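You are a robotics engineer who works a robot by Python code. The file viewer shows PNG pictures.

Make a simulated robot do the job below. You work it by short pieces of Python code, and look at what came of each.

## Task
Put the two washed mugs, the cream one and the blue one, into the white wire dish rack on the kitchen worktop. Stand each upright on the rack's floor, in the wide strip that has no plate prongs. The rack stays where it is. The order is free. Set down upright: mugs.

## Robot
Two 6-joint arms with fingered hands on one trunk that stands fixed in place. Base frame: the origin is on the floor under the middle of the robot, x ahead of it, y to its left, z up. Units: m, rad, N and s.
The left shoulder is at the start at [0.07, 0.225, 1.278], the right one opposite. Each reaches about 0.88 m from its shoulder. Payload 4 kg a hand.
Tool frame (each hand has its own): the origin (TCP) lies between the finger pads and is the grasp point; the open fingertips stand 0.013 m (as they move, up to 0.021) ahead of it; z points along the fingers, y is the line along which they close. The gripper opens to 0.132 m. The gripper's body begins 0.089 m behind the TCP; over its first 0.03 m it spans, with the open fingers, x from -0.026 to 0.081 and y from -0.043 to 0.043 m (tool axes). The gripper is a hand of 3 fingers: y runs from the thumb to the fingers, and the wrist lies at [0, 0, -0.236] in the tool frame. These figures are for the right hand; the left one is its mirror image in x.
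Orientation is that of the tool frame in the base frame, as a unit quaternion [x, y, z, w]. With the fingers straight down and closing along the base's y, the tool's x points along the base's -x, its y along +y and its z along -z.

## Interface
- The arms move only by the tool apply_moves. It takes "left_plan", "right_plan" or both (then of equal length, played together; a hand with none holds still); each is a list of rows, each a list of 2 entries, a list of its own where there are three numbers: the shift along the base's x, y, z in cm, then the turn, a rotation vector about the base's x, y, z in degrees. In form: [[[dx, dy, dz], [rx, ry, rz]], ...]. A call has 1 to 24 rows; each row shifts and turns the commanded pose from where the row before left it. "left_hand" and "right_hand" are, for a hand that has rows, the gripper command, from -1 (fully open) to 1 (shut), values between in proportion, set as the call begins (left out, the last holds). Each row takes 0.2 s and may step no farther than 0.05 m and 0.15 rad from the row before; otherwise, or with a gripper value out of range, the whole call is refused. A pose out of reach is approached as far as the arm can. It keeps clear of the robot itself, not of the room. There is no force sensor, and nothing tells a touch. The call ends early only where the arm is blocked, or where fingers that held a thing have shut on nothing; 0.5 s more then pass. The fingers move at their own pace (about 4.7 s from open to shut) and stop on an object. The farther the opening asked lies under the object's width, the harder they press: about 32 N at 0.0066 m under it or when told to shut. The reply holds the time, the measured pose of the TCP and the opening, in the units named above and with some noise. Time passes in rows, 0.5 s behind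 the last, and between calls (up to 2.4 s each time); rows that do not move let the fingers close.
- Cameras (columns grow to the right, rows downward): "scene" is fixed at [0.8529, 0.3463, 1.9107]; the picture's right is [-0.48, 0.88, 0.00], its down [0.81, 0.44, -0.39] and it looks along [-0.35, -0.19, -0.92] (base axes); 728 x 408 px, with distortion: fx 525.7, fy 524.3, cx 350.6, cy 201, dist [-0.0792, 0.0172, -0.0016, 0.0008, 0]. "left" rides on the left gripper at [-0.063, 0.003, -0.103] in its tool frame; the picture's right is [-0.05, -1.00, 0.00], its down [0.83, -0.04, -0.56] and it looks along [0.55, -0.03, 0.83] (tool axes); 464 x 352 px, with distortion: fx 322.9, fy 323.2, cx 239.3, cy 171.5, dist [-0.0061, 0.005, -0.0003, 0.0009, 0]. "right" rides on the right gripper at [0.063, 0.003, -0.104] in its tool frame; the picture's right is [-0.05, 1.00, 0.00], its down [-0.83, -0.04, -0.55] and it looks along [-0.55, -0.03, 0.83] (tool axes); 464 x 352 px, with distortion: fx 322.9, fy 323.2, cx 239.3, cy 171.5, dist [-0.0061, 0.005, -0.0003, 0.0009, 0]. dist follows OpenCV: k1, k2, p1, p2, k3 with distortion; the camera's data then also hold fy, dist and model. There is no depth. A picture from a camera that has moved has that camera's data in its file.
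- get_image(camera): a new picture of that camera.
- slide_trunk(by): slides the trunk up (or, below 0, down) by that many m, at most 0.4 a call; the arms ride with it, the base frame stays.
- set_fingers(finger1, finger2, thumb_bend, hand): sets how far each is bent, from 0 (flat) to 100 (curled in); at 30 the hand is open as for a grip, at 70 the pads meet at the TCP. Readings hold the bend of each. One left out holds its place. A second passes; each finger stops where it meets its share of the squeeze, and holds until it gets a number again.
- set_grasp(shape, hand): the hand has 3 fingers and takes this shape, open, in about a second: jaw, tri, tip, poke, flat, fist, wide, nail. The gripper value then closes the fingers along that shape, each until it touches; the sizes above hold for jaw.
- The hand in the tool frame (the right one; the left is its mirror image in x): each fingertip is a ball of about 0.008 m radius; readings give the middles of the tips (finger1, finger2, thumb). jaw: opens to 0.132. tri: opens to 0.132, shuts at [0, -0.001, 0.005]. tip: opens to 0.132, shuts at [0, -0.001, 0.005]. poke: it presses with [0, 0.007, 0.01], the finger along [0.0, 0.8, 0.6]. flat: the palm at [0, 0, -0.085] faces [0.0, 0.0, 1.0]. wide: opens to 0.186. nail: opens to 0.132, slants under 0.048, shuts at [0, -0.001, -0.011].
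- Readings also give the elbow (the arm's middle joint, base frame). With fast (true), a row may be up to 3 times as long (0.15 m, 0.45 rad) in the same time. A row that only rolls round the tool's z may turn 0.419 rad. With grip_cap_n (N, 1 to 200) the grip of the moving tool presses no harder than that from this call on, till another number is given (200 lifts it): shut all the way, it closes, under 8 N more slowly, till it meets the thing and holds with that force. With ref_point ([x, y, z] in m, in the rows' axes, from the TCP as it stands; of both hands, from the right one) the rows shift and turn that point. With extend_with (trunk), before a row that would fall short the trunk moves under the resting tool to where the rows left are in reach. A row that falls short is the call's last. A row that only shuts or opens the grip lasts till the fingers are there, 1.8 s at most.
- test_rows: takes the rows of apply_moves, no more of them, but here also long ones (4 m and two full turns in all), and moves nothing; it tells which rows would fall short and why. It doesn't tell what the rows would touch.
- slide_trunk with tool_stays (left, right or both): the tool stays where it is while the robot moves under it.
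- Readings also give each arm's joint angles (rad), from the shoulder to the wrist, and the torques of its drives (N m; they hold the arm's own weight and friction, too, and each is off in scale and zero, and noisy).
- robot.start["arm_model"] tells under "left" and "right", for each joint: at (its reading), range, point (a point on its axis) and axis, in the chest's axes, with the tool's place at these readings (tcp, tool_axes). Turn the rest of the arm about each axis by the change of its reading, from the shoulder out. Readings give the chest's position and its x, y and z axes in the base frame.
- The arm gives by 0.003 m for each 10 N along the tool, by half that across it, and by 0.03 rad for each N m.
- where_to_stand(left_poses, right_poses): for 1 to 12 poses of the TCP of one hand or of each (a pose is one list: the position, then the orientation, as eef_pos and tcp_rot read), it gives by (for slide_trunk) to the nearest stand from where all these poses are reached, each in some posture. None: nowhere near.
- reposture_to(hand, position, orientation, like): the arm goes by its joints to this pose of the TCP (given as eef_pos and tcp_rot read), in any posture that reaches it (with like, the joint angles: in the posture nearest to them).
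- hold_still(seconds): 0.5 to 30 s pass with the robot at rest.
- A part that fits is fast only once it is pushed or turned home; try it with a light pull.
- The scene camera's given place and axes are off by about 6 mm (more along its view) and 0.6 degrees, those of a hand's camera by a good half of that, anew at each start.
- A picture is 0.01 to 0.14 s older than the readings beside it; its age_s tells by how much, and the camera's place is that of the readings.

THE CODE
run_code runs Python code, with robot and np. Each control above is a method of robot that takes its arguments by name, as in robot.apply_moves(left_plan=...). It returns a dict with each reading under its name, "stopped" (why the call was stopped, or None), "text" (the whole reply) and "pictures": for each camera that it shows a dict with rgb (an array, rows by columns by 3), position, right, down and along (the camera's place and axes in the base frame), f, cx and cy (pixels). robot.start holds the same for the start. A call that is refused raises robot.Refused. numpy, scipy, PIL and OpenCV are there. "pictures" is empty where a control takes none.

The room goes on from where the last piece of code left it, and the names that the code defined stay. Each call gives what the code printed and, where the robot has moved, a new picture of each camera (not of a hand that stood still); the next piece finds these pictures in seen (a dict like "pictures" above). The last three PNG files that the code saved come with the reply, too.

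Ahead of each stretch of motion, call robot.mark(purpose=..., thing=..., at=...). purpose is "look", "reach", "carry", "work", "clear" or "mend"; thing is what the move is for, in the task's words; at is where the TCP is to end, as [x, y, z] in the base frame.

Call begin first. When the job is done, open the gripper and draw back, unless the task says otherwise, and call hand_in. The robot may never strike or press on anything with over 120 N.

Request:
begin()

```text
The code runs in /workdir/runs/start0.
time_s: 0.0
left_eef_pos: [0.4782, 0.4008, 1.2313]
left_tcp_rot: [0.0, 1.0, -0.001, 0.001]
left_finger_gap: 0.132
left_shape: jaw
left_bend: [30.0, 30.0, 30.0]
left_fingertips: [[-0.0121, 0.0737, 0.005], [0.0124, 0.0735, 0.0052], [-0.0005, -0.0748, 0.004]]
left_joint angles: [2.941, 0.578, 0.0, 1.674, -0.593, -1.274, 1.627]
left_joint torques: [10.98, -7.26, -0.34, -7.17, 0.06, 0.12, -0.02]
left_elbow: [0.1528, 0.399, 1.5361]
right_eef_pos: [0.629, -0.0333, 1.3159]
right_tcp_rot: [0.0, 1.0, -0.001, 0.0]
right_finger_gap: 0.1317
right_shape: jaw
right_bend: [30.0, 30.0, 30.0]
right_fingertips: [[0.0122, 0.0751, 0.0056], [-0.0126, 0.0743, 0.005], [-0.0004, -0.0745, 0.0048]]
right_joint angles: [2.204, -0.305, 0.0, 0.311, 0.185, -1.861, -1.267]
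right_joint torques: [16.34, 4.62, -0.23, -7.28, 0.04, -0.18, -0.05]
right_elbow: [0.3367, -0.1288, 1.4378]
trunk travel left (down, up): [-0.811, 0.029]
chest position: [0.0107, 0.0003, 1.2772]
chest axes: [[1.0, 0.0003, -0.0084], [-0.0003, 1.0, -0.0003], [0.0084, 0.0003, 1.0]]
at 0 s; pictures: scene, right, left
```

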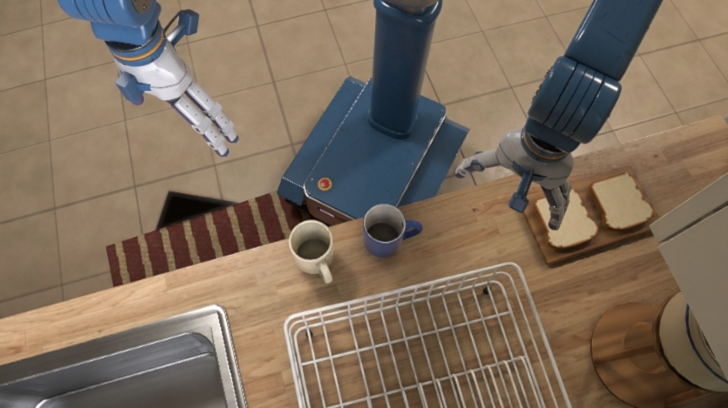

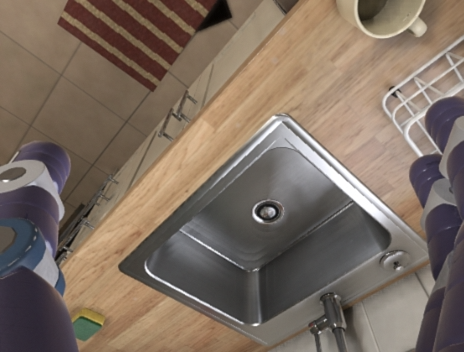

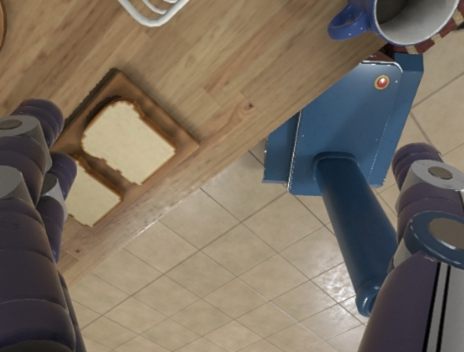

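```python
import cv2, pickle
from PIL import Image
s=robot.start
print(s.keys())
for k,v in s.items():
    if k not in('pictures','text'): print(k,v)
for c,p in s['pictures'].items():
    print(c,{k:(v if k!='rgb' else v.shape) for k,v in p.items()})
P0=s['pictures']
def save(p,name,box=None,sc=3):
    im=p['rgb'] if isinstance(p,dict) else p
    im=np.asarray(im).astype(np.uint8)
    if box: im=im[box[1]:box[3],box[0]:box[2]]
    im=cv2.resize(im,None,fx=sc,fy=sc,interpolation=cv2.INTER_CUBIC)
    Image.fromarray(im).save(name)
save(P0['scene'],'scene.png',sc=2.5)
save(P0['right'],'right.png',sc=3)
save(P0['left'],'left.png',sc=3)
```

```text
dict_keys(['stopped', 'text', 'time_s', 'left_eef_pos', 'left_tcp_rot', 'left_finger_gap', 'left_shape', 'left_bend', 'left_fingertips', 'left_joint angles', 'left_joint torques', 'left_elbow', 'right_eef_pos', 'right_tcp_rot', 'right_finger_gap', 'right_shape', 'right_bend', 'right_fingertips', 'right_joint angles', 'right_joint torques', 'right_elbow', 'trunk travel left (down, up)', 'chest position', 'chest axes', 'pictures', 'arm_model'])
stopped None
time_s 0.0
left_eef_pos [0.4782, 0.4008, 1.2313]
left_tcp_rot [0.0, 1.0, -0.001, 0.001]
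left_finger_gap 0.132
left_shape jaw
left_bend [30.0, 30.0, 30.0]
left_fingertips [[-0.0121, 0.0737, 0.005], [0.0124, 0.0735, 0.0052], [-0.0005, -0.0748, 0.004]]
left_joint angles [2.941, 0.578, 0.0, 1.674, -0.593, -1.274, 1.627]
left_joint torques [10.98, -7.26, -0.34, -7.17, 0.06, 0.12, -0.02]
left_elbow [0.1528, 0.399, 1.5361]
right_eef_pos [0.629, -0.0333, 1.3159]
right_tcp_rot [0.0, 1.0, -0.001, 0.0]
right_finger_gap 0.1317
right_shape jaw
right_bend [30.0, 30.0, 30.0]
right_fingertips [[0.0122, 0.0751, 0.0056], [-0.0126, 0.0743, 0.005], [-0.0004, -0.0745, 0.0048]]
right_joint angles [2.204, -0.305, 0.0, 0.311, 0.185, -1.861, -1.267]
right_joint torques [16.34, 4.62, -0.23, -7.28, 0.04, -0.18, -0.05]
right_elbow [0.3367, -0.1288, 1.4378]
trunk travel left (down, up) [-0.811, 0.029]
chest position [0.0107, 0.0003, 1.2772]
chest axes [[1.0, 0.0003, -0.0084], [-0.0003, 1.0, -0.0003], [0.0084, 0.0003, 1.0]]
arm_model {'left': {'at': [2.94088, 0.5784, 0.0, 1.67307, -0.59324, -1.27479, 1.627], 'range': [[-1.15192, 2.96706], [-0.40143, 2.56563], [0.0, 0.0], [0.03491, 2.51327], [-2.86234, 2.86234], [-2.00713, 2.00713], [-3.00197, 3.00197]], 'point': [[0.0592, 0.1546, 0.0008], [0.0592, 0.2246, 0.0009], [0.0747, 0.2775, 0.0804], [0.1402, 0.4009, 0.2603], [0.2456, 0.4115, 0.2564], [0.4528, 0.3995, 0.1972], [0.4538, 0.3995, 0.1422]], 'axis': [[0.0, -1.0, -0.0003], [-0.9816, -0.0001, 0.1911], [0.0, 0.0, 0.0], [-0.1045, 0.8375, -0.5363], [-0.9601, 0.0558, 0.2741], [-0.0585, -0.9983, -0.0017], [-0.0185, -0.0006, 0.9998]], 'slides': [False, False, False, False, False, False, False], 'tcp': [0.4572, 0.3996, -0.0391], 'tool_axes': [[-0.9998, 0.0023, -0.0185], [0.0023, 1.0, 0.0006], [0.0185, 0.0006, -0.9998]]}, 'right': {'at': [2.2047, -0.30561, 0.0, 0.31015, 0.18431, -1.86, -1.26711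], 'range': [[-1.15192, 2.96706], [-0.40143, 2.56563], [0.0, 0.0], [0.03491, 2.51327], [-2.86234, 2.86234], [-2.00713, 2.00713], [-3.00197, 3.00197]], 'point': [[0.0592, -0.1554, 0.0007], [0.0592, -0.2254, 0.0007], [0.1331, -0.1963, 0.056], [0.3235, -0.1284, 0.161], [0.4058, -0.0965, 0.2196], [0.6022, -0.0347, 0.2843], [0.6031, -0.0347, 0.2293]], 'axis': [[0.0, -1.0, -0.0003], [0.5991, 0.0002, -0.8007], [0.0, 0.0, 0.0], [-0.2409, 0.9537, -0.18], [0.91, 0.2865, 0.2998], [0.2987, -0.9543, 0.0052], [0.0161, -0.0004, -0.9999]], 'slides': [False, False, False, False, False, False, False], 'tcp': [0.606, -0.0348, 0.048], 'tool_axes': [[-0.9999, 0.0004, -0.0161], [0.0004, 1.0, -0.0004], [0.0161, -0.0004, -0.9999]]}}
scene {'position': array([0.8529, 0.3463, 1.9107]), 'right': array([-0.4762,  0.8793,  0.    ]), 'down': array([ 0.8087,  0.438 , -0.3927]), 'along': array([-0.3453, -0.187 , -0.9197]), 'f': 525.7, 'cx': 350.6, 'cy': 201.0, 'fy': 524.3, 'dist': array([-0.0792,  0.0172, -0.0016,  0.0008,  0.    ]), 'model': 'radial', 'age_s': 0.091, 'rgb': (408, 728, 3)}
right {'position': array([ 0.5649, -0.0306,  1.4179]), 'right': array([ 5.250e-02,  9.986e-01, -5.000e-04]), 'down': array([ 0.8308, -0.0435,  0.5549]), 'along': array([ 0.5542, -0.0295, -0.8319]), 'f': 322.9, 'cx': 239.3, 'cy': 171.5, 'fy': 323.2, 'dist': array([-0.0061,  0.005 , -0.0003,  0.0009,  0.    ]), 'model': 'radial', 'age_s': 0.084, 'rgb': (352, 464, 3)}
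left {'position': array([0.5405, 0.4031, 1.3352]), 'right': array([ 0.0483, -0.9989, -0.0018]), 'down': array([-0.8314, -0.0413,  0.5541]), 'along': array([-0.5536, -0.0252, -0.8324]), 'f': 322.9, 'cx': 239.3, 'cy': 171.5, 'fy': 323.2, 'dist': array([-0.0061,  0.005 , -0.0003,  0.0009,  0.    ]), 'model': 'radial', 'age_s': 0.103, 'rgb': (352, 464, 3)}
at 0 s; pictures: scene.png, right.png, left.png
```

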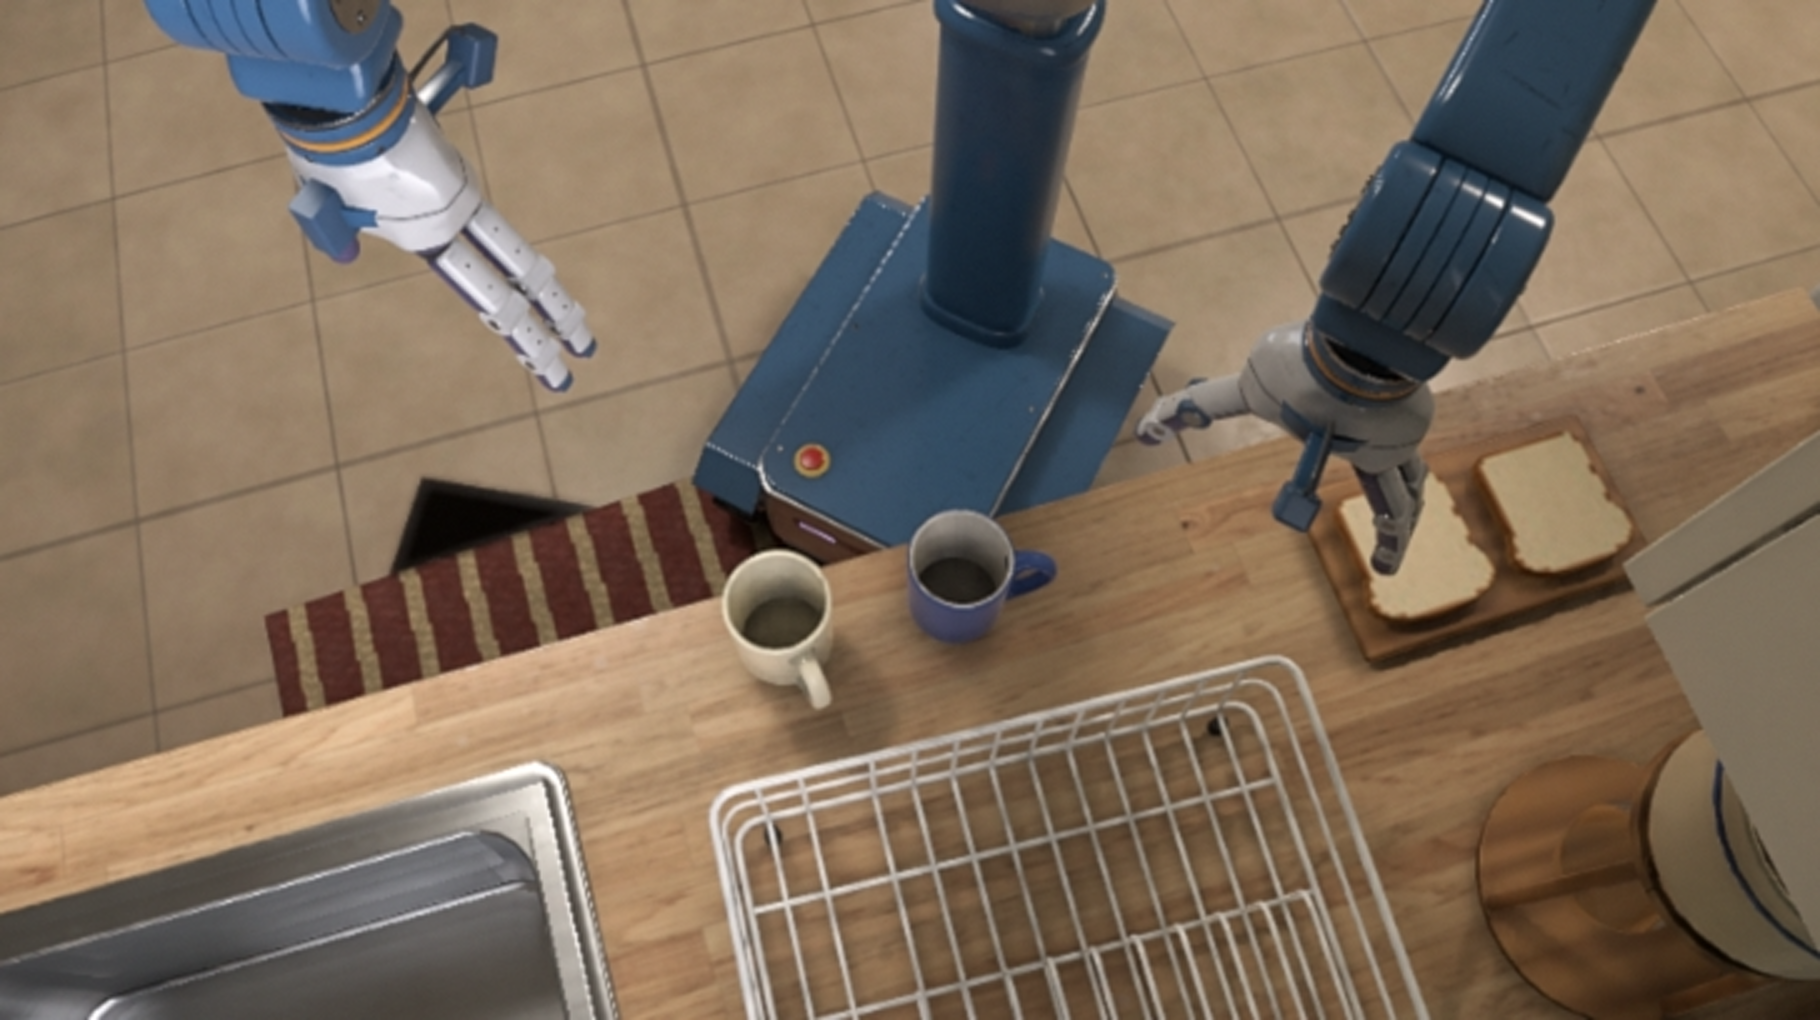

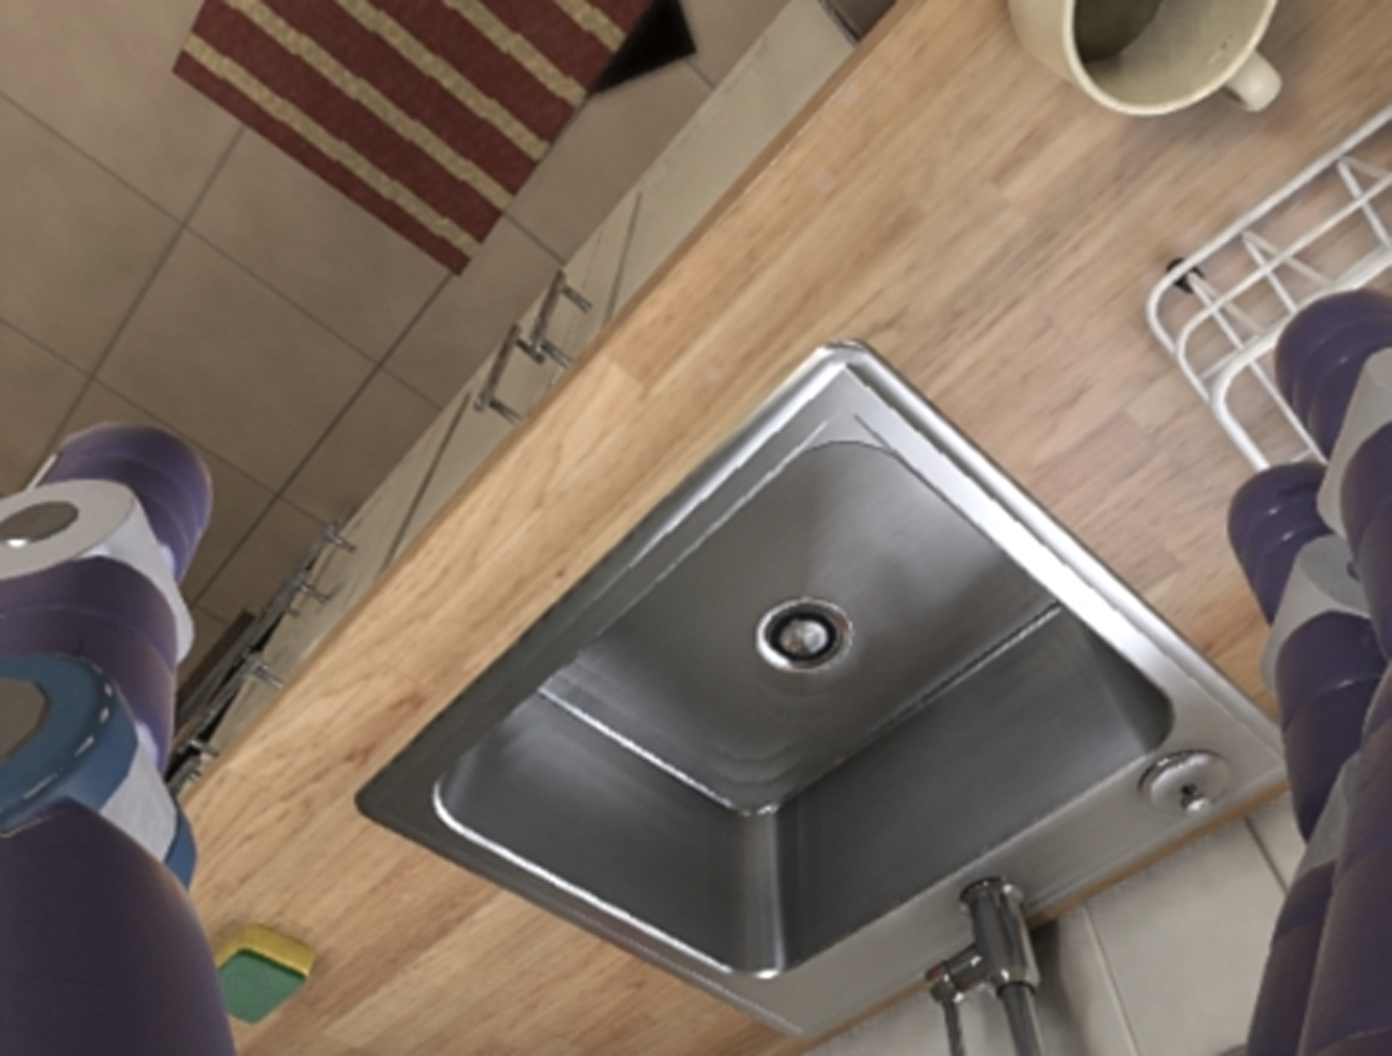

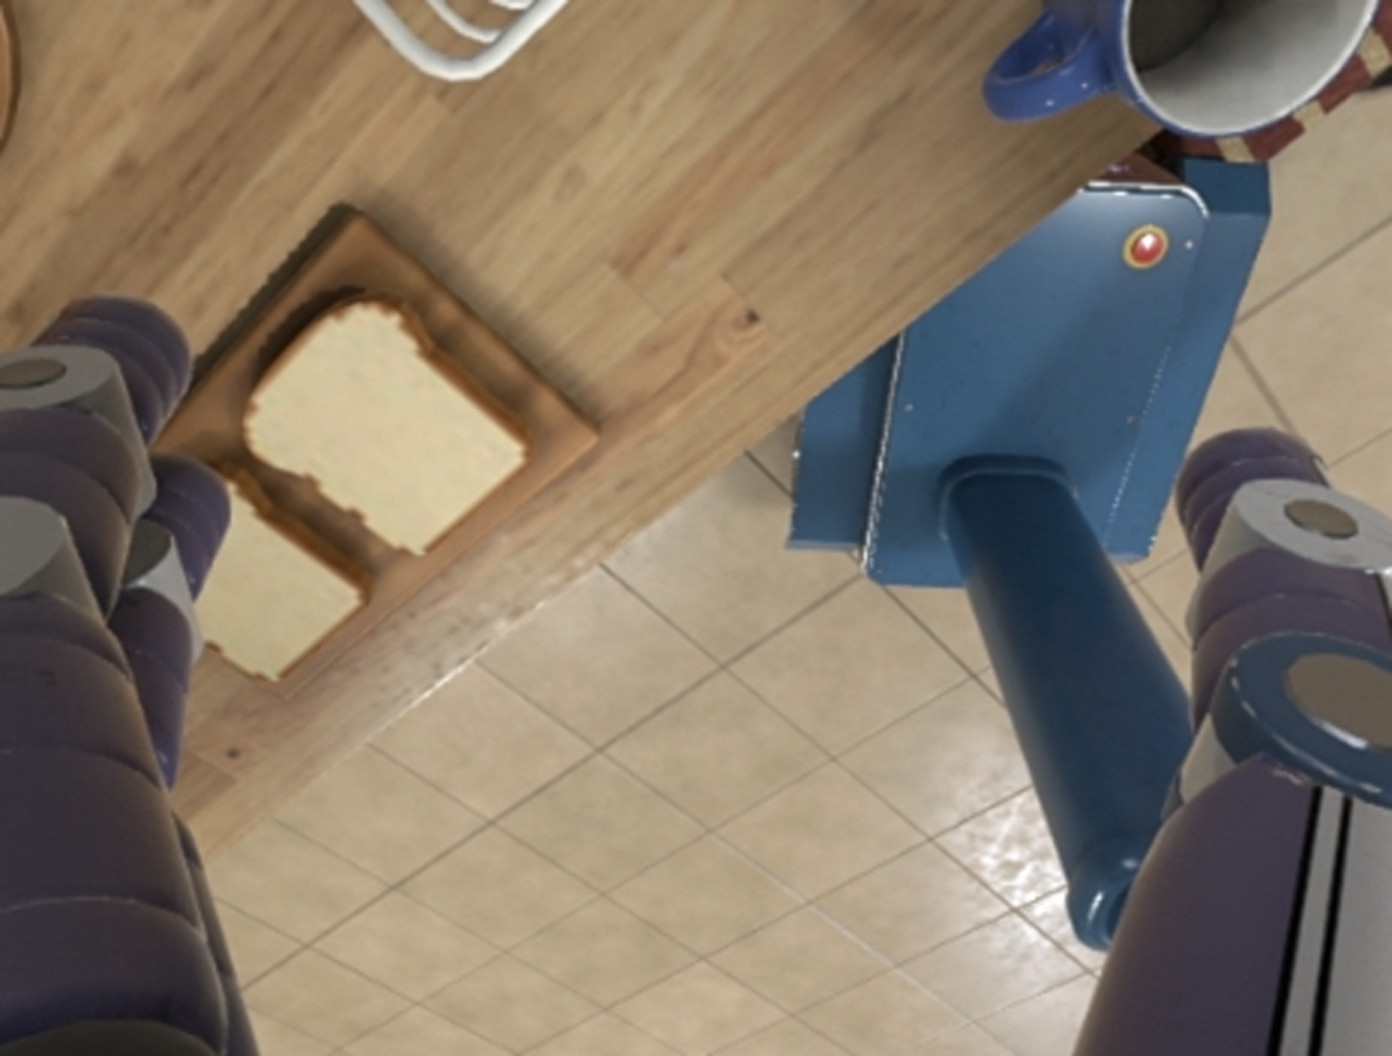

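```python
from scipy.spatial.transform import Rotation as Rot
from scipy.optimize import least_squares
def K(p): return np.array([[p['f'],0,p['cx']],[0,p['fy'],p['cy']],[0,0,1.]])
def Rm(p):
    R=np.array([p['right'],p['down'],p['along']],float).T
    u,_,vt=np.linalg.svd(R); return u@vt
def ray(p,uv):
    x=cv2.undistortPoints(np.array([[uv]],float),K(p),np.array(p['dist'],float))[0,0]
    d=Rm(p)@np.array([x[0],x[1],1.]); return np.array(p['position'],float),d/np.linalg.norm(d)
def onz(p,uv,z):
    o,d=ray(p,uv); return o+d*(z-o[2])/d[2]
def proj(p,X):
    X=np.atleast_2d(np.array(X,float)); Xc=(X-p['position'])@Rm(p)
    return cv2.projectPoints(Xc,np.zeros(3),np.zeros(3),K(p),np.array(p['dist'],float))[0][:,0]
def tri(*obs):
    A=np.zeros((3,3));b=np.zeros(3);rs=[ray(p,uv) for p,uv in obs]
    for o,d in rs:
        M=np.eye(3)-np.outer(d,d);A+=M;b+=M@o
    X=np.linalg.solve(A,b)
    return X,[float(np.linalg.norm(np.cross(X-o,d))) for o,d in rs]
def un(u,v,sc,box=(0,0)): return ((u+.5)/sc-.5+box[0],(v+.5)/sc-.5+box[1])
np.set_printoptions(precision=4,suppress=True)
S,L,R_=P0['scene'],P0['left'],P0['right']
print('knot',tri((S,un(1186,524,2.5)),(L,un(752,318,3))))
print('knot2',tri((S,un(1639,390,2.5)),(L,un(233,752,3))))
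print('estop',tri((S,un(812,460,2.5)),(L,un(1146,246,3))))
print('foot',tri((S,un(772,835,2.5)),(R_,un(1185,275,3))))
print('sink',tri((S,un(547,764,2.5)),(R_,un(846,341,3))))
print('plank',tri((S,un(414,724,2.5)),(R_,un(645,385,3))))
save(S,'a.png',(270,185,440,300),8)
save(S,'b.png',(270,250,590,408),5)
```

```text
knot (array([0.3475, 0.3774, 0.8584]), [4.643531946747979e-06, 4.643531946771899e-06])
knot2 (array([0.0735, 0.6796, 0.9216]), [0.002549358832455683, 0.002549358832455828])
estop (array([ 0.198 , -0.1143,  0.2089]), [0.0011237585461194278, 0.0011237585461194531])
foot (array([0.7553, 0.2047, 0.9235]), [7.044839726057532e-05, 7.044839726037451e-05])
sink (array([0.7894, 0.0267, 0.9137]), [0.0025027715875130738, 0.002502771587513186])
plank (array([ 0.8147, -0.0882,  0.9027]), [0.001024849079579084, 0.0010248490795790224])
at 0 s; pictures: a.png, b.png
```

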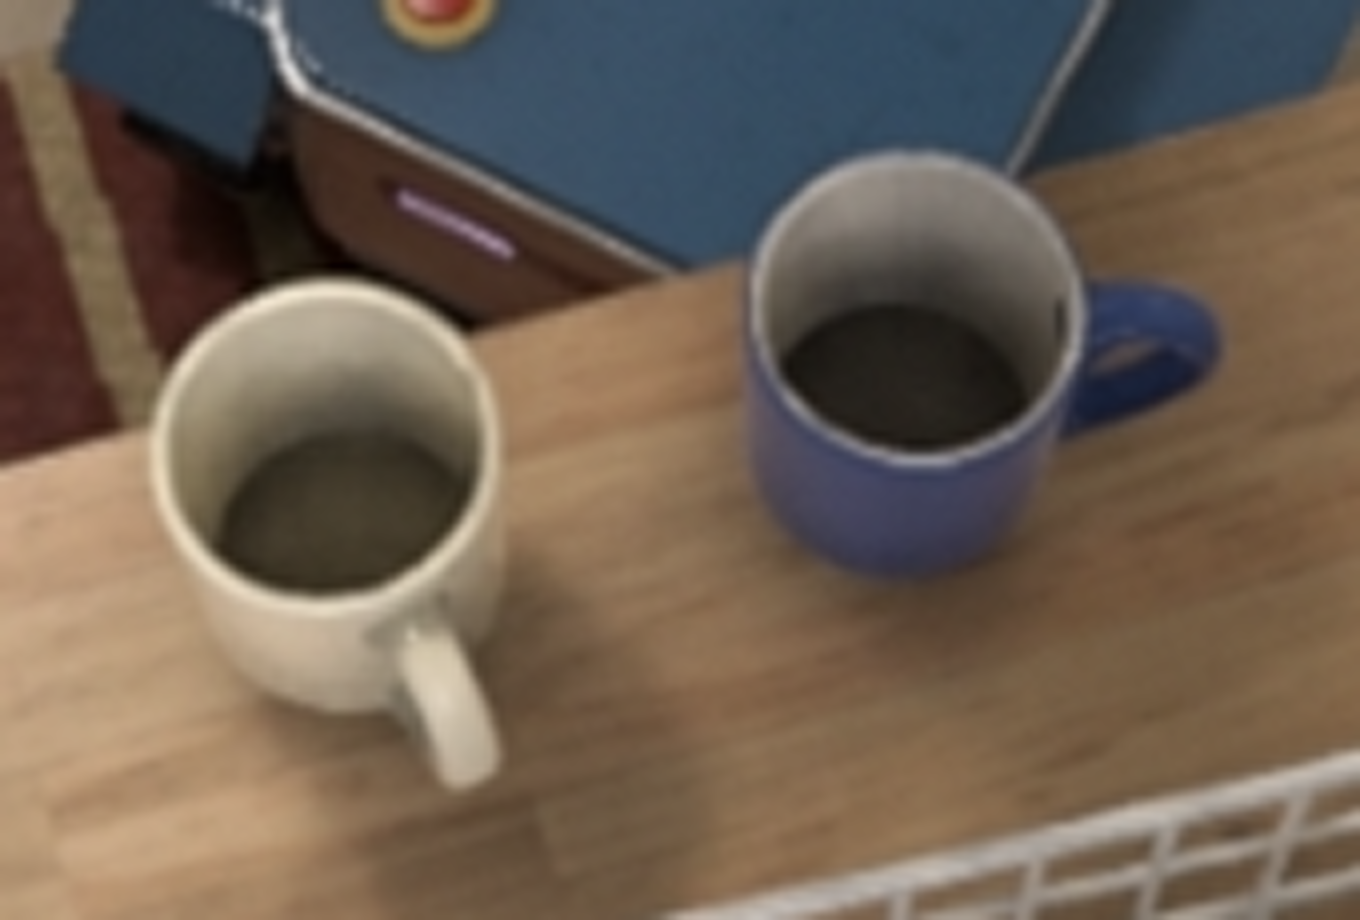

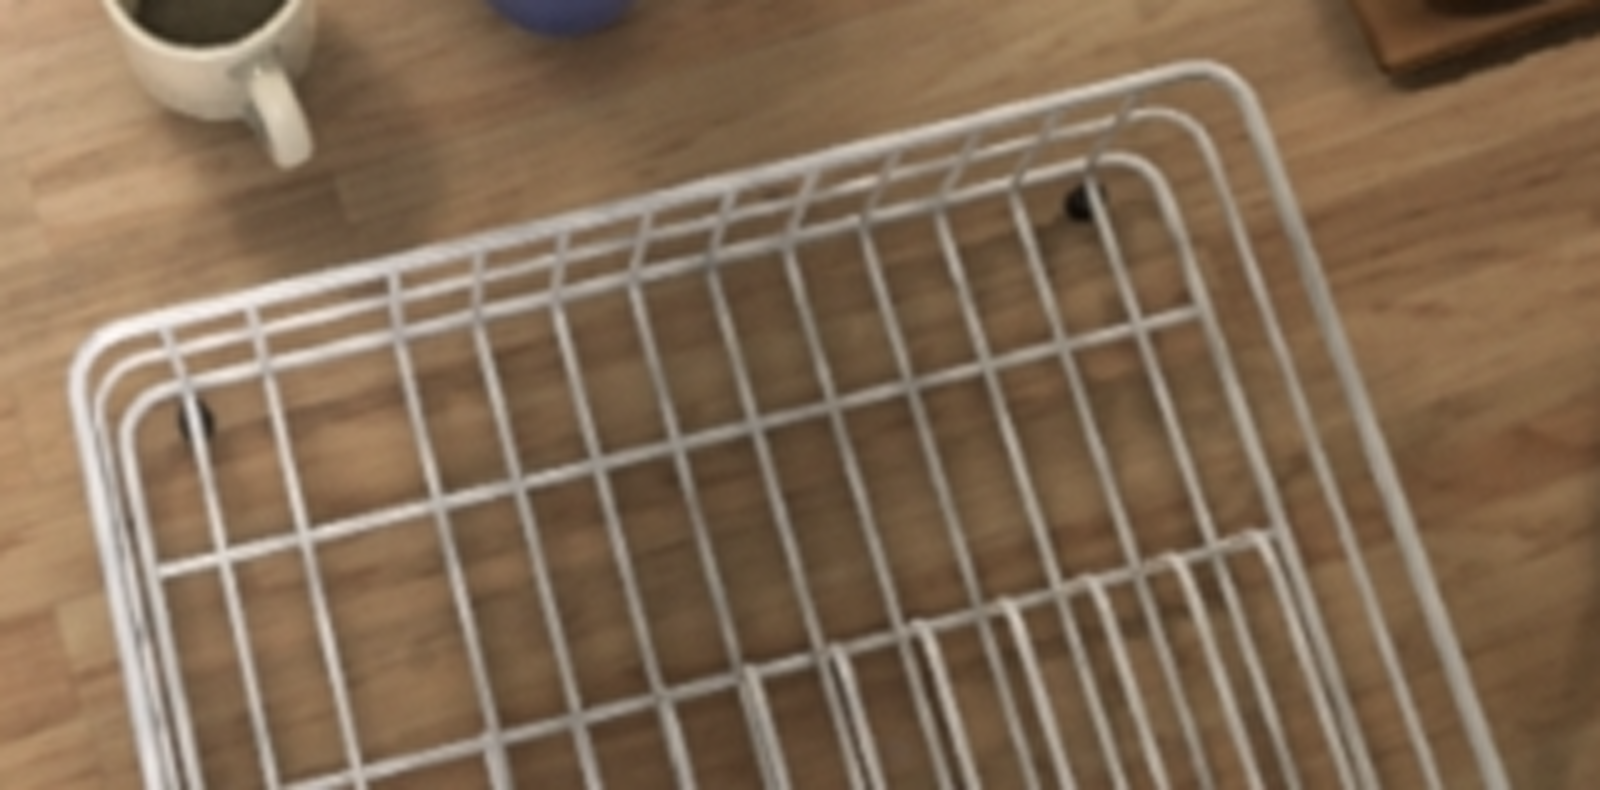

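```python
def fitcircle(obs,x0,fixz=None):
    def f(x):
        z=x[2] if fixz is None else fixz
        r=[]
        for p,uvs in obs:
            for uv in uvs:
                X=onz(p,uv,z); r.append(np.hypot(*(X[:2]-x[:2]))-x[3])
        return r
    o=least_squares(f,x0); return o.x,np.std(o.fun)
b=(270,185)
cr_s=[un(*q,8,b) for q in [(152,455),(330,279),(501,440),(325,613),(200,330),(450,325),(453,560),(200,567)]]
cr_r=[un(*q,3) for q in [(1062,10),(1075,68),(1105,102),(1150,116),(1200,100),(1245,62),(1276,5)]]
print('cream',fitcircle([(S,cr_s),(R_,cr_r)],[.62,.14,1,.04]))
bl_s=[un(*q,8,b) for q in [(746,310),(915,148),(1088,310),(920,470),(795,195),(1040,195),(1040,425),(795,420)]]
bl_l=[un(*q,3) for q in [(1117,20),(1125,80),(1165,127),(1220,140),(1290,118),(1345,70),(1380,10)]]
print('blue',fitcircle([(S,bl_s),(L,bl_l)],[.52,.24,1,.04]))
for z in(.99,1.0,1.01,1.02):
    print(z,fitcircle([(S,cr_s)],[.62,.14,1,.04],z),fitcircle([(R_,cr_r)],[.62,.14,1,.04],z))
    print(z,fitcircle([(S,bl_s)],[.52,.24,1,.04],z),fitcircle([(L,bl_l)],[.52,.24,1,.04],z))
zt=.91
print('edge',[onz(S,un(*q,2.5),zt) for q in [(0,797),(700,608),(1100,488),(1800,290)]])
print('edge R',[onz(R_,un(*q,3),zt) for q in [(910,0),(480,480),(220,770)]])
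print('edge L',[onz(L,un(*q,3),zt) for q in [(1150,140),(750,450),(220,855)]])
print('bottoms',onz(S,un(335,714,8,b),zt),onz(S,un(900,579,8,b),zt))
print('handles',onz(S,un(472,785,8,b),.97),onz(S,un(1222,335,8,b),.97))
print(tri((S,un(472,785,8,b)),(R_,un(1272,104,3))))
```

```text
cream (array([0.6161, 0.1359, 1.0089, 0.0396]), np.float64(0.0008181283610496951))
blue (array([0.5156, 0.2353, 0.9915, 0.0412]), np.float64(0.001383019550960207))
0.99 (array([0.6118, 0.131 , 2.1849, 0.0408]), np.float64(0.00029804373135759504)) (array([0.6173, 0.1441, 1.    , 0.0417]), np.float64(0.0006057314854363922))
0.99 (array([0.5164, 0.2358, 2.1531, 0.0403]), np.float64(0.000302065805298294)) (array([0.5138, 0.2339, 1.0264, 0.0415]), np.float64(0.00011566179441545065))
1.0 (array([0.6144, 0.1333, 1.0022, 0.0403]), np.float64(0.00029480658923879566)) (array([0.616 , 0.14  , 1.    , 0.0407]), np.float64(0.0005915755788612173))
1.0 (array([0.5201, 0.237 , 0.9978, 0.0399]), np.float64(0.00029878497760610356)) (array([ 0.5146,  0.2388, -0.1531,  0.0403]), np.float64(0.0001123112210043982))
1.01 (array([0.617 , 0.1357, 0.9537, 0.0399]), np.float64(0.0002915694458861035)) (array([0.6148, 0.136 , 1.    , 0.0397]), np.float64(0.0005774196610208725))
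1.01 (array([ 0.5237,  0.2382, -0.1531,  0.0394]), np.float64(0.00029550414992195656)) (array([0.5154, 0.2437, 1.0045, 0.0391]), np.float64(0.0001089606475827692))
1.02 (array([0.6197, 0.138 , 0.9997, 0.0394]), np.float64(0.00028833230318160024)) (array([0.6136, 0.1319, 0.945 , 0.0387]), np.float64(0.000563263748886323))
1.02 (array([0.5274, 0.2394, 0.9956, 0.039 ]), np.float64(0.00029222332240324796)) (array([0.5161, 0.2486, 1.    , 0.0379]), np.float64(0.00010561007419550048))
edge [array([ 1.0263, -0.3421,  0.91  ]), array([0.6256, 0.0614, 0.91  ]), array([0.3766, 0.2995, 0.91  ]), array([-0.118,  0.792,  0.91 ])]
edge R [array([0.6201, 0.0552, 0.91  ]), array([ 0.8693, -0.1942,  0.91  ]), array([ 1.1173, -0.4432,  0.91  ])]
edge L [array([0.4553, 0.219 , 0.91  ]), array([0.2981, 0.3765, 0.91  ]), array([-0.0408,  0.7212,  0.91  ])]
bottoms [0.6505 0.1494 0.91  ] [0.5538 0.2552 0.91  ]
handles [0.6622 0.1972 0.97  ] [0.4811 0.3006 0.97  ]
(array([0.662 , 0.1992, 0.977 ]), [0.0018217147980041184, 0.001821714798004161])
at 0 s; pictures: none, as the robot has not moved
```

```python
save(R_,'a.png',(364,20,464,170),8)
save(S,'b.png',(275,285,375,385),10)
save(L,'c.png',(100,0,210,50),10)
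```

```text
at 0 s; pictures: a.png, b.png, c.png
```

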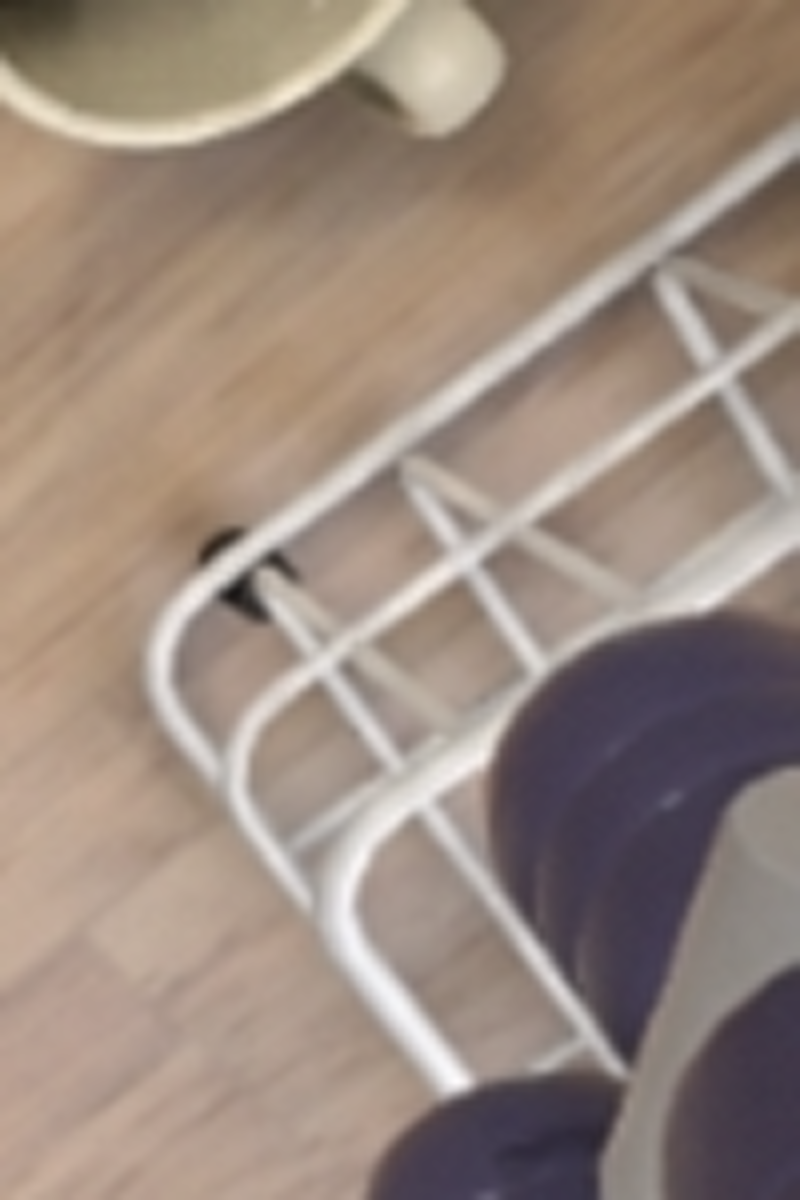

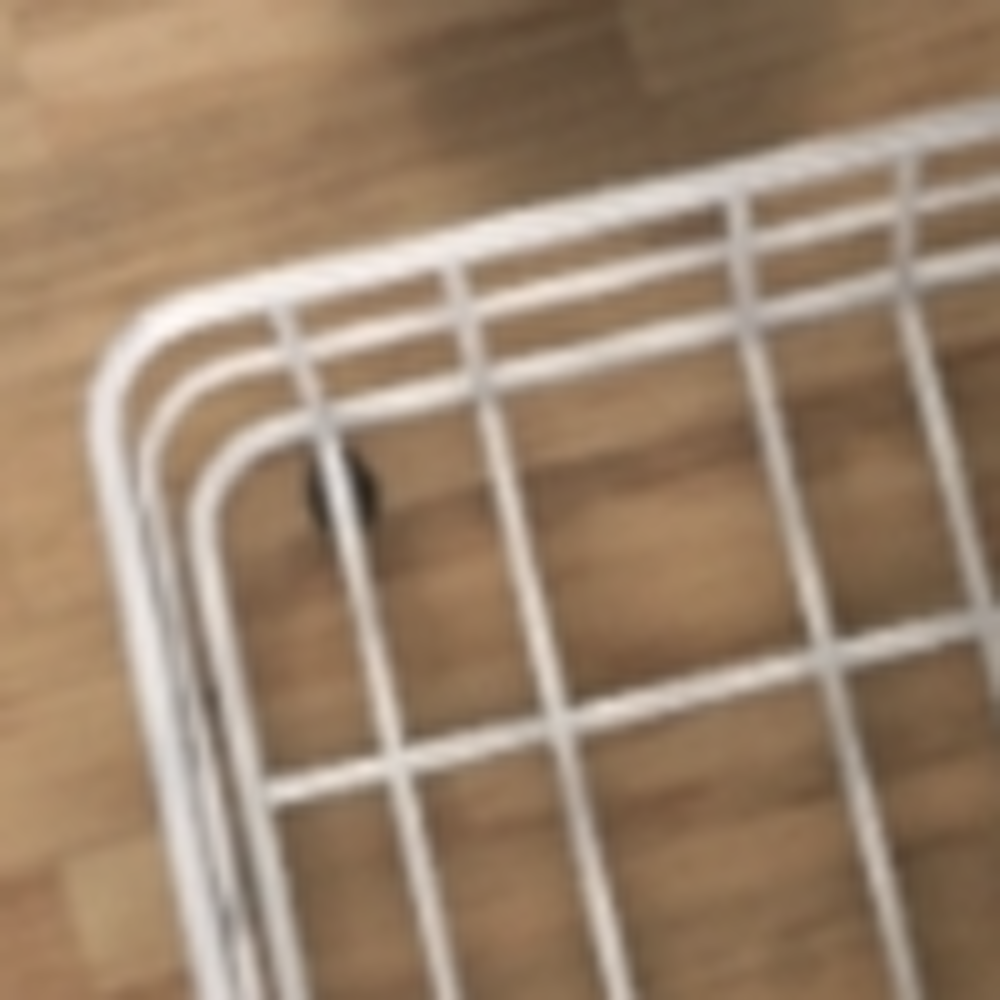

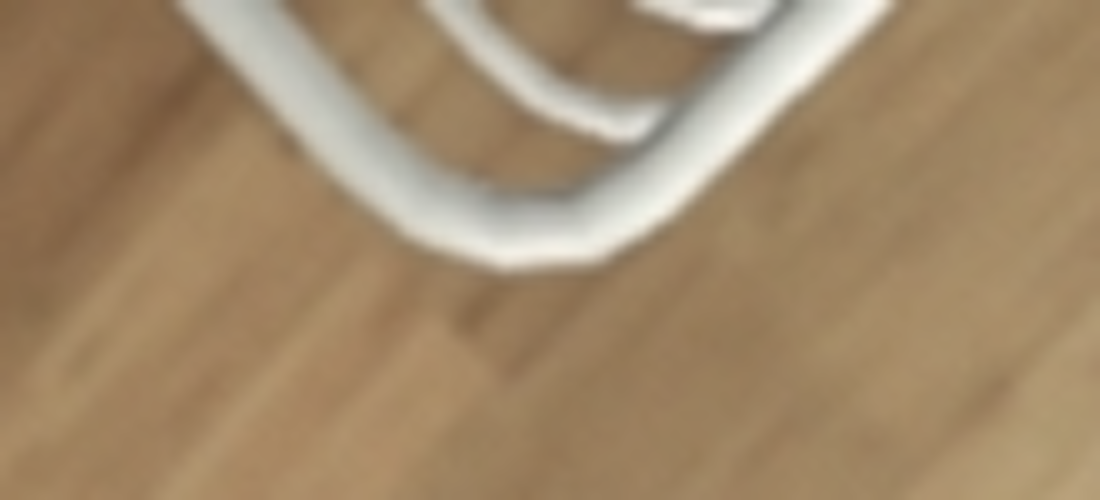

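```python
U=np.array([-1,1,0])/2**.5; V=np.array([1,1,0])/2**.5
def uvz(X): return np.array([X@U,X@V,X[2]])
def xyz(u,v,z): return u*U+v*V+np.array([0,0,z])
sa=lambda u,v:(S,un(u,v,10,(275,285))); ra=lambda u,v:(R_,un(u,v,8,(364,20)))
for n,a,c in [('w1 bottom',(328,445),(258,578)),('w2 bottom',(486,410),(405,465)),('w3 bottom',(748,345),(662,268)),
  ('w1 x cross1',(398,772),(392,772)),('w1 mid',(296,355),(335,648)),('w2 mid',(463,315),(503,528)),('w3 mid',(738,248),(790,318)),('w1 top',(270,293),(470,748)),('corner top',(135,345),(350,860)),('plank',(60,850),(88,935))]:
    X,e=tri(sa(*a),ra(*c)); print(n,X,uvz(X),e[0])
X,e=tri((S,un(280,790,5,(270,250))),ra(590,1040));print('w1 x cross2',uvz(X),e)
X,e=tri((S,un(1228,75,5,(270,250))),(L,un(540,232,10,(100,0))));print('top left corner',uvz(X),e)
def ortho(p,z,u0,u1,v0,v1,res=.0005):
    # picture: right = -u (robot's right), up = +v
    us=np.arange(u1,u0,-res); vs=np.arange(v1,v0,-res)
    uu,vv=np.meshgrid(us,vs)
    X=uu.reshape(-1,1)*U+vv.reshape(-1,1)*V+np.array([0,0,z])
    Xc=(X-p['position'])@Rm(p); x=Xc[:,0]/Xc[:,2]; y=Xc[:,1]/Xc[:,2]; r2=x*x+y*y
    k1,k2,p1,p2,k3=p['dist']; g=1+k1*r2+k2*r2*r2
    px=p['f']*(x*g+2*p1*x*y+p2*(r2+2*x*x))+p['cx']; py=p['fy']*(y*g+p1*(r2+2*y*y)+2*p2*x*y)+p['cy']
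    im=cv2.remap(np.asarray(p['rgb']).astype(np.uint8),px.reshape(uu.shape).astype('f4'),py.reshape(uu.shape).astype('f4'),cv2.INTER_CUBIC)
    for u in np.arange(np.ceil(u0*20)/20,u1,.05):
        c=int((u1-u)/res); cv2.line(im,(c,0),(c,15),(0,255,0),1); cv2.putText(im,'%.2f'%u,(c-20,30),0,.45,(0,255,0),1)
        for v in np.arange(np.ceil(v0*20)/20,v1,.05):
            cv2.drawMarker(im,(c,int((v1-v)/res)),(0,255,0),0,7,1)
    for v in np.arange(np.ceil(v0*20)/20,v1,.05):
        r=int((v1-v)/res); cv2.putText(im,'%.2f'%v,(2,r+4),0,.45,(0,255,0),1)
    return im
Image.fromarray(ortho(S,.93,-.5,.15,.42,.92)).save('a.png')
Image.fromarray(ortho(S,.91,-.7,.7,.3,1.15,.001)).save('b.png')
```

```text
w1 bottom [0.7506 0.2003 0.9372] [-0.3891  0.6724  0.9372] 0.00029636743121706554
w2 bottom [0.7306 0.223  0.9368] [-0.3589  0.6743  0.9368] 0.00033658029729033564
w3 bottom [0.6969 0.2597 0.9374] [-0.3091  0.6764  0.9374] 0.0006001055258082987
w1 x cross1 [0.7953 0.2397 0.9308] [-0.3929  0.7319  0.9308] 0.0007986279793601441
w1 mid [0.7452 0.1942 0.9847] [-0.3896  0.6643  0.9847] 0.0009943537289810824
w2 mid [0.7248 0.2169 0.9859] [-0.3591  0.6659  0.9859] 0.0005244097590244305
w3 mid [0.6915 0.2538 0.9866] [-0.3095  0.6685  0.9866] 0.0005844954929472666
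w1 top [0.7434 0.1937 1.0338] [-0.3887  0.6627  1.0338] 0.00017138151281230685
corner top [0.7618 0.1786 1.0349] [-0.4124  0.665   1.0349] 0.00012180167876865648
plank [0.8366 0.1908 0.9175] [-0.4566  0.7265  0.9175] 0.001185831012654783
w1 x cross2 [-0.3965  0.8141  0.9366] [0.002804901929074903, 0.0028049019290748785]
top left corner [-0.0052  0.6832  1.0168] [0.000252696876937531, 0.0002526968769377247]
at 0 s; pictures: a.png, b.png
```

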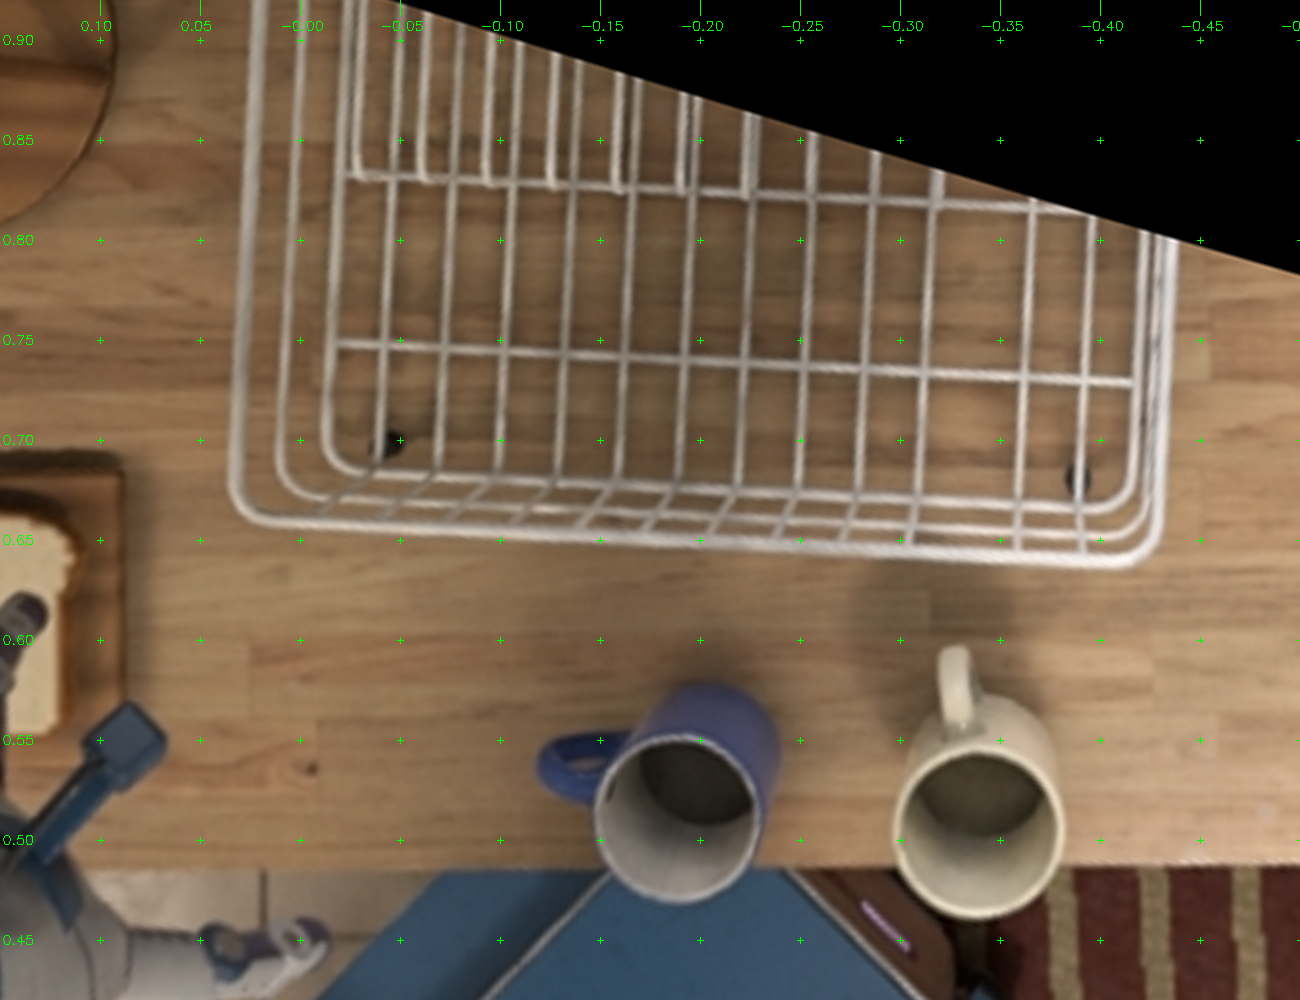

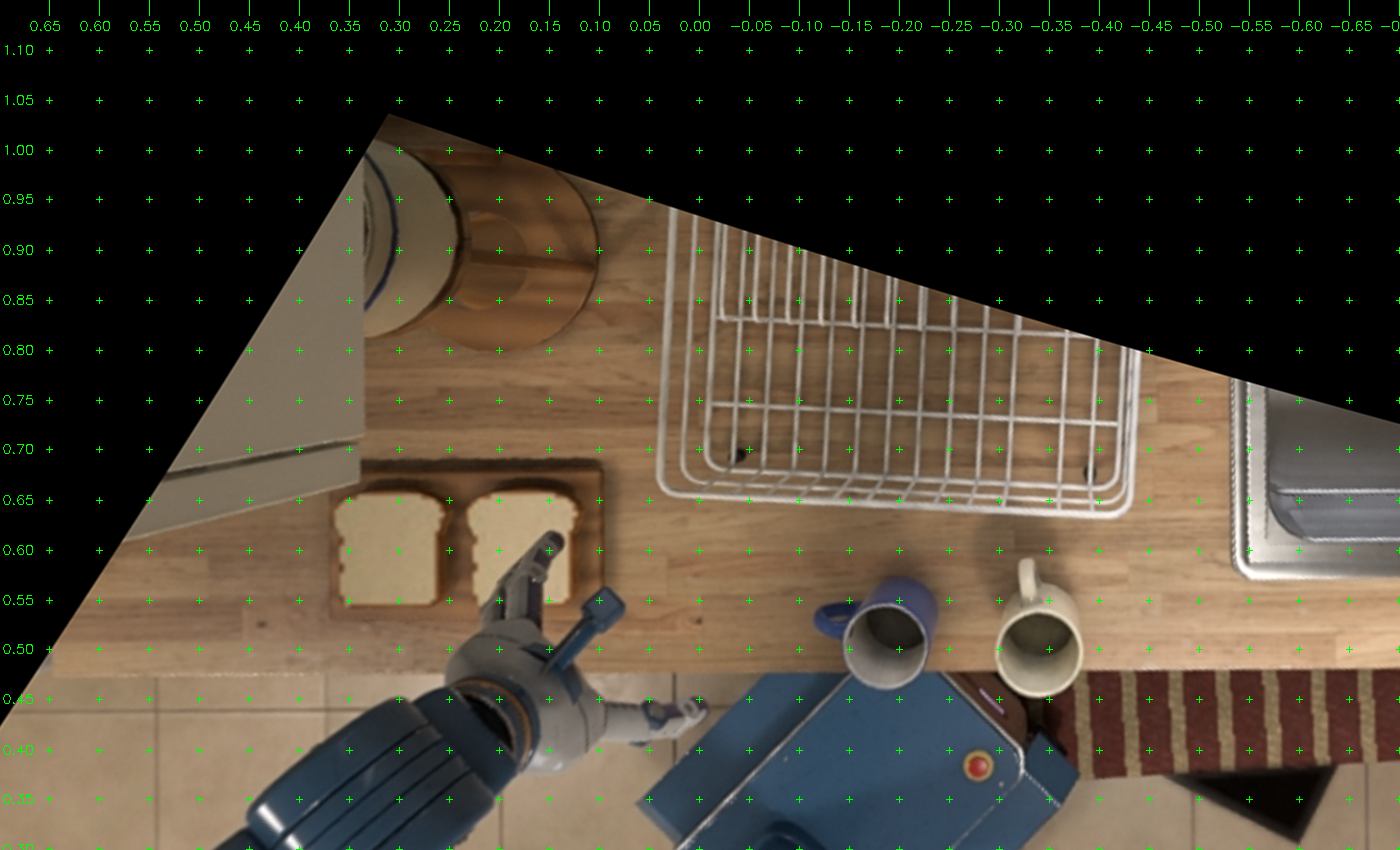

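```python
R0=Rot.from_quat([0,1,0,0])
def ori(close_deg,lean=0):
    return Rot.from_euler('z',close_deg-90,degrees=True)*Rot.from_euler('y',-lean,degrees=True)*R0
print(ori(90,15).as_matrix())
cur={'left':(np.array(s['left_eef_pos']),Rot.from_quat(s['left_tcp_rot'])),'right':(np.array(s['right_eef_pos']),Rot.from_quat(s['right_tcp_rot']))}
def torows(poses,start):
    rows=[];p0,r0=start
    for p,r in poses:
        rows.append([list(map(float,(np.array(p)-p0)*100)),list(map(float,(r*r0.inv()).as_rotvec(degrees=True)))]);p0,r0=np.array(p),r
    return rows
B=np.array([.517,.237]);C=np.array([.615,.135])
TB=xyz(-.133,.752,0)[:2];TC=xyz(-.282,.737,0)[:2];print(TB,TC)
W=[((*B,1.08),ori(50)),((*B,.972),ori(50)),((*B,1.125),ori(55)),((*TB,1.125),ori(95)),((*TB,.995),ori(95)),((*TB,1.1),ori(95)),
((*C,1.09),ori(135,15)),((*C,.98),ori(135,15)),((*C,1.135),ori(125,15)),((*TC,1.135),ori(88,15)),((*TC,1.005),ori(88,15)),((*TC,1.12),ori(88,15))]
r=robot.test_rows(left_plan=torows(W,cur['left']));print(r['text'])
AM=s['arm_model'];CP=np.array(s['chest position']);CA=np.array(s['chest axes']).T
def fk(h,q):
    m=AM[h];T=np.eye(4);pts=[]
    for i in range(7):
        a=np.array(m['axis'][i]);p=np.array(m['point'][i]);pts.append(CP+CA@(T[:3,:3]@p+T[:3,3]))
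        if np.linalg.norm(a)<.5: continue
        Rr=Rot.from_rotvec(a/np.linalg.norm(a)*(q[i]-m['at'][i])).as_matrix();M=np.eye(4);M[:3,:3]=Rr;M[:3,3]=p-Rr@p;T=T@M
    return CP+CA@(T[:3,:3]@np.array(m['tcp'])+T[:3,3]),Rot.from_matrix(CA@T[:3,:3]@np.array(m['tool_axes']).T),pts
def ik(h,p,r,q0):
    def f(q):
        pp,rr,_=fk(h,q);return np.r_[pp-p,.2*(rr*r.inv()).as_rotvec(),q[2]]
    o=least_squares(f,q0);return o.x,np.linalg.norm(o.fun)
q=np.array(AM['left']['at'])
for p,r_ in W:
    q,e=ik('left',np.array(p),r_,q);pts=fk('left',q)[2];print(np.round(q,2),round(e,4),'elbow',pts[3],'wrist',pts[5])
```

```text
[[-0.9659  0.      0.2588]
 [ 0.      1.      0.    ]
 [-0.2588  0.     -0.9659]]
[0.6258 0.4377] [0.7205 0.3217]
left hand would fall short: row 7, 8, 9 (row 7: the arm would meet the robot's body; short by 0.025 m and 0.052 rad; another posture of the arm reaches the last pose; with extend_with the robot looks for a place from which the rows are in reach)
left fingertips at the last pose, as now bent (base frame): [[0.735, 0.394, 1.118], [0.712, 0.395, 1.112], [0.718, 0.246, 1.115]]
[ 2.54  0.04 -0.    1.78 -0.05 -0.76  0.89] 0.0 elbow [0.2769 0.2386 1.5263] wrist [0.517  0.2371 1.3163]
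[ 2.29  0.04  0.    1.77 -0.05 -0.53  0.89] 0.0 elbow [0.3317 0.2383 1.4679] wrist [0.517  0.2371 1.2083]
[ 2.63  0.04 -0.    1.76 -0.05 -0.87  0.97] 0.0 elbow [0.2549 0.2382 1.5431] wrist [0.517  0.2371 1.3613]
[ 2.21  0.4   0.    0.91 -0.25 -1.26  1.4 ] 0.0 elbow [0.3263 0.3519 1.4295] wrist [0.6258 0.4377 1.3613]
[ 1.99  0.41 -0.    0.95 -0.19 -1.02  1.38] 0.0 elbow [0.3518 0.3539 1.3715] wrist [0.6258 0.4377 1.2313]
[ 2.18  0.41 -0.    0.94 -0.24 -1.21  1.4 ] 0.0 elbow [0.3302 0.3533 1.4214] wrist [0.6258 0.4377 1.3363]
[ 2.4  -0.35 -0.    1.44  0.04 -0.79  2.59] 0.0 elbow [0.2979 0.1158 1.4801] wrist [0.5717 0.0917 1.3183]
[ 2.17 -0.34 -0.    1.42 -0.07 -0.59  2.71] 0.0 elbow [0.3381 0.1172 1.4238] wrist [0.5717 0.0917 1.2083]
[ 2.49 -0.33  0.    1.46  0.09 -0.83  2.35] 0.0 elbow [0.2787 0.1211 1.5024] wrist [0.5649 0.0999 1.3633]
[ 2.16  0.18  0.    0.89 -0.06 -1.01  1.4 ] 0.0 elbow [0.35   0.2834 1.4293] wrist [0.6594 0.3239 1.3633]
[ 1.96  0.18 -0.    0.93 -0.02 -0.77  1.37] 0.0 elbow [0.3744 0.2844 1.3708] wrist [0.6594 0.3239 1.2333]
[ 2.15  0.18  0.    0.9  -0.06 -0.98  1.39] 0.0 elbow [0.3524 0.2838 1.4248] wrist [0.6594 0.3239 1.3483]
at 0 s; pictures: scene
```

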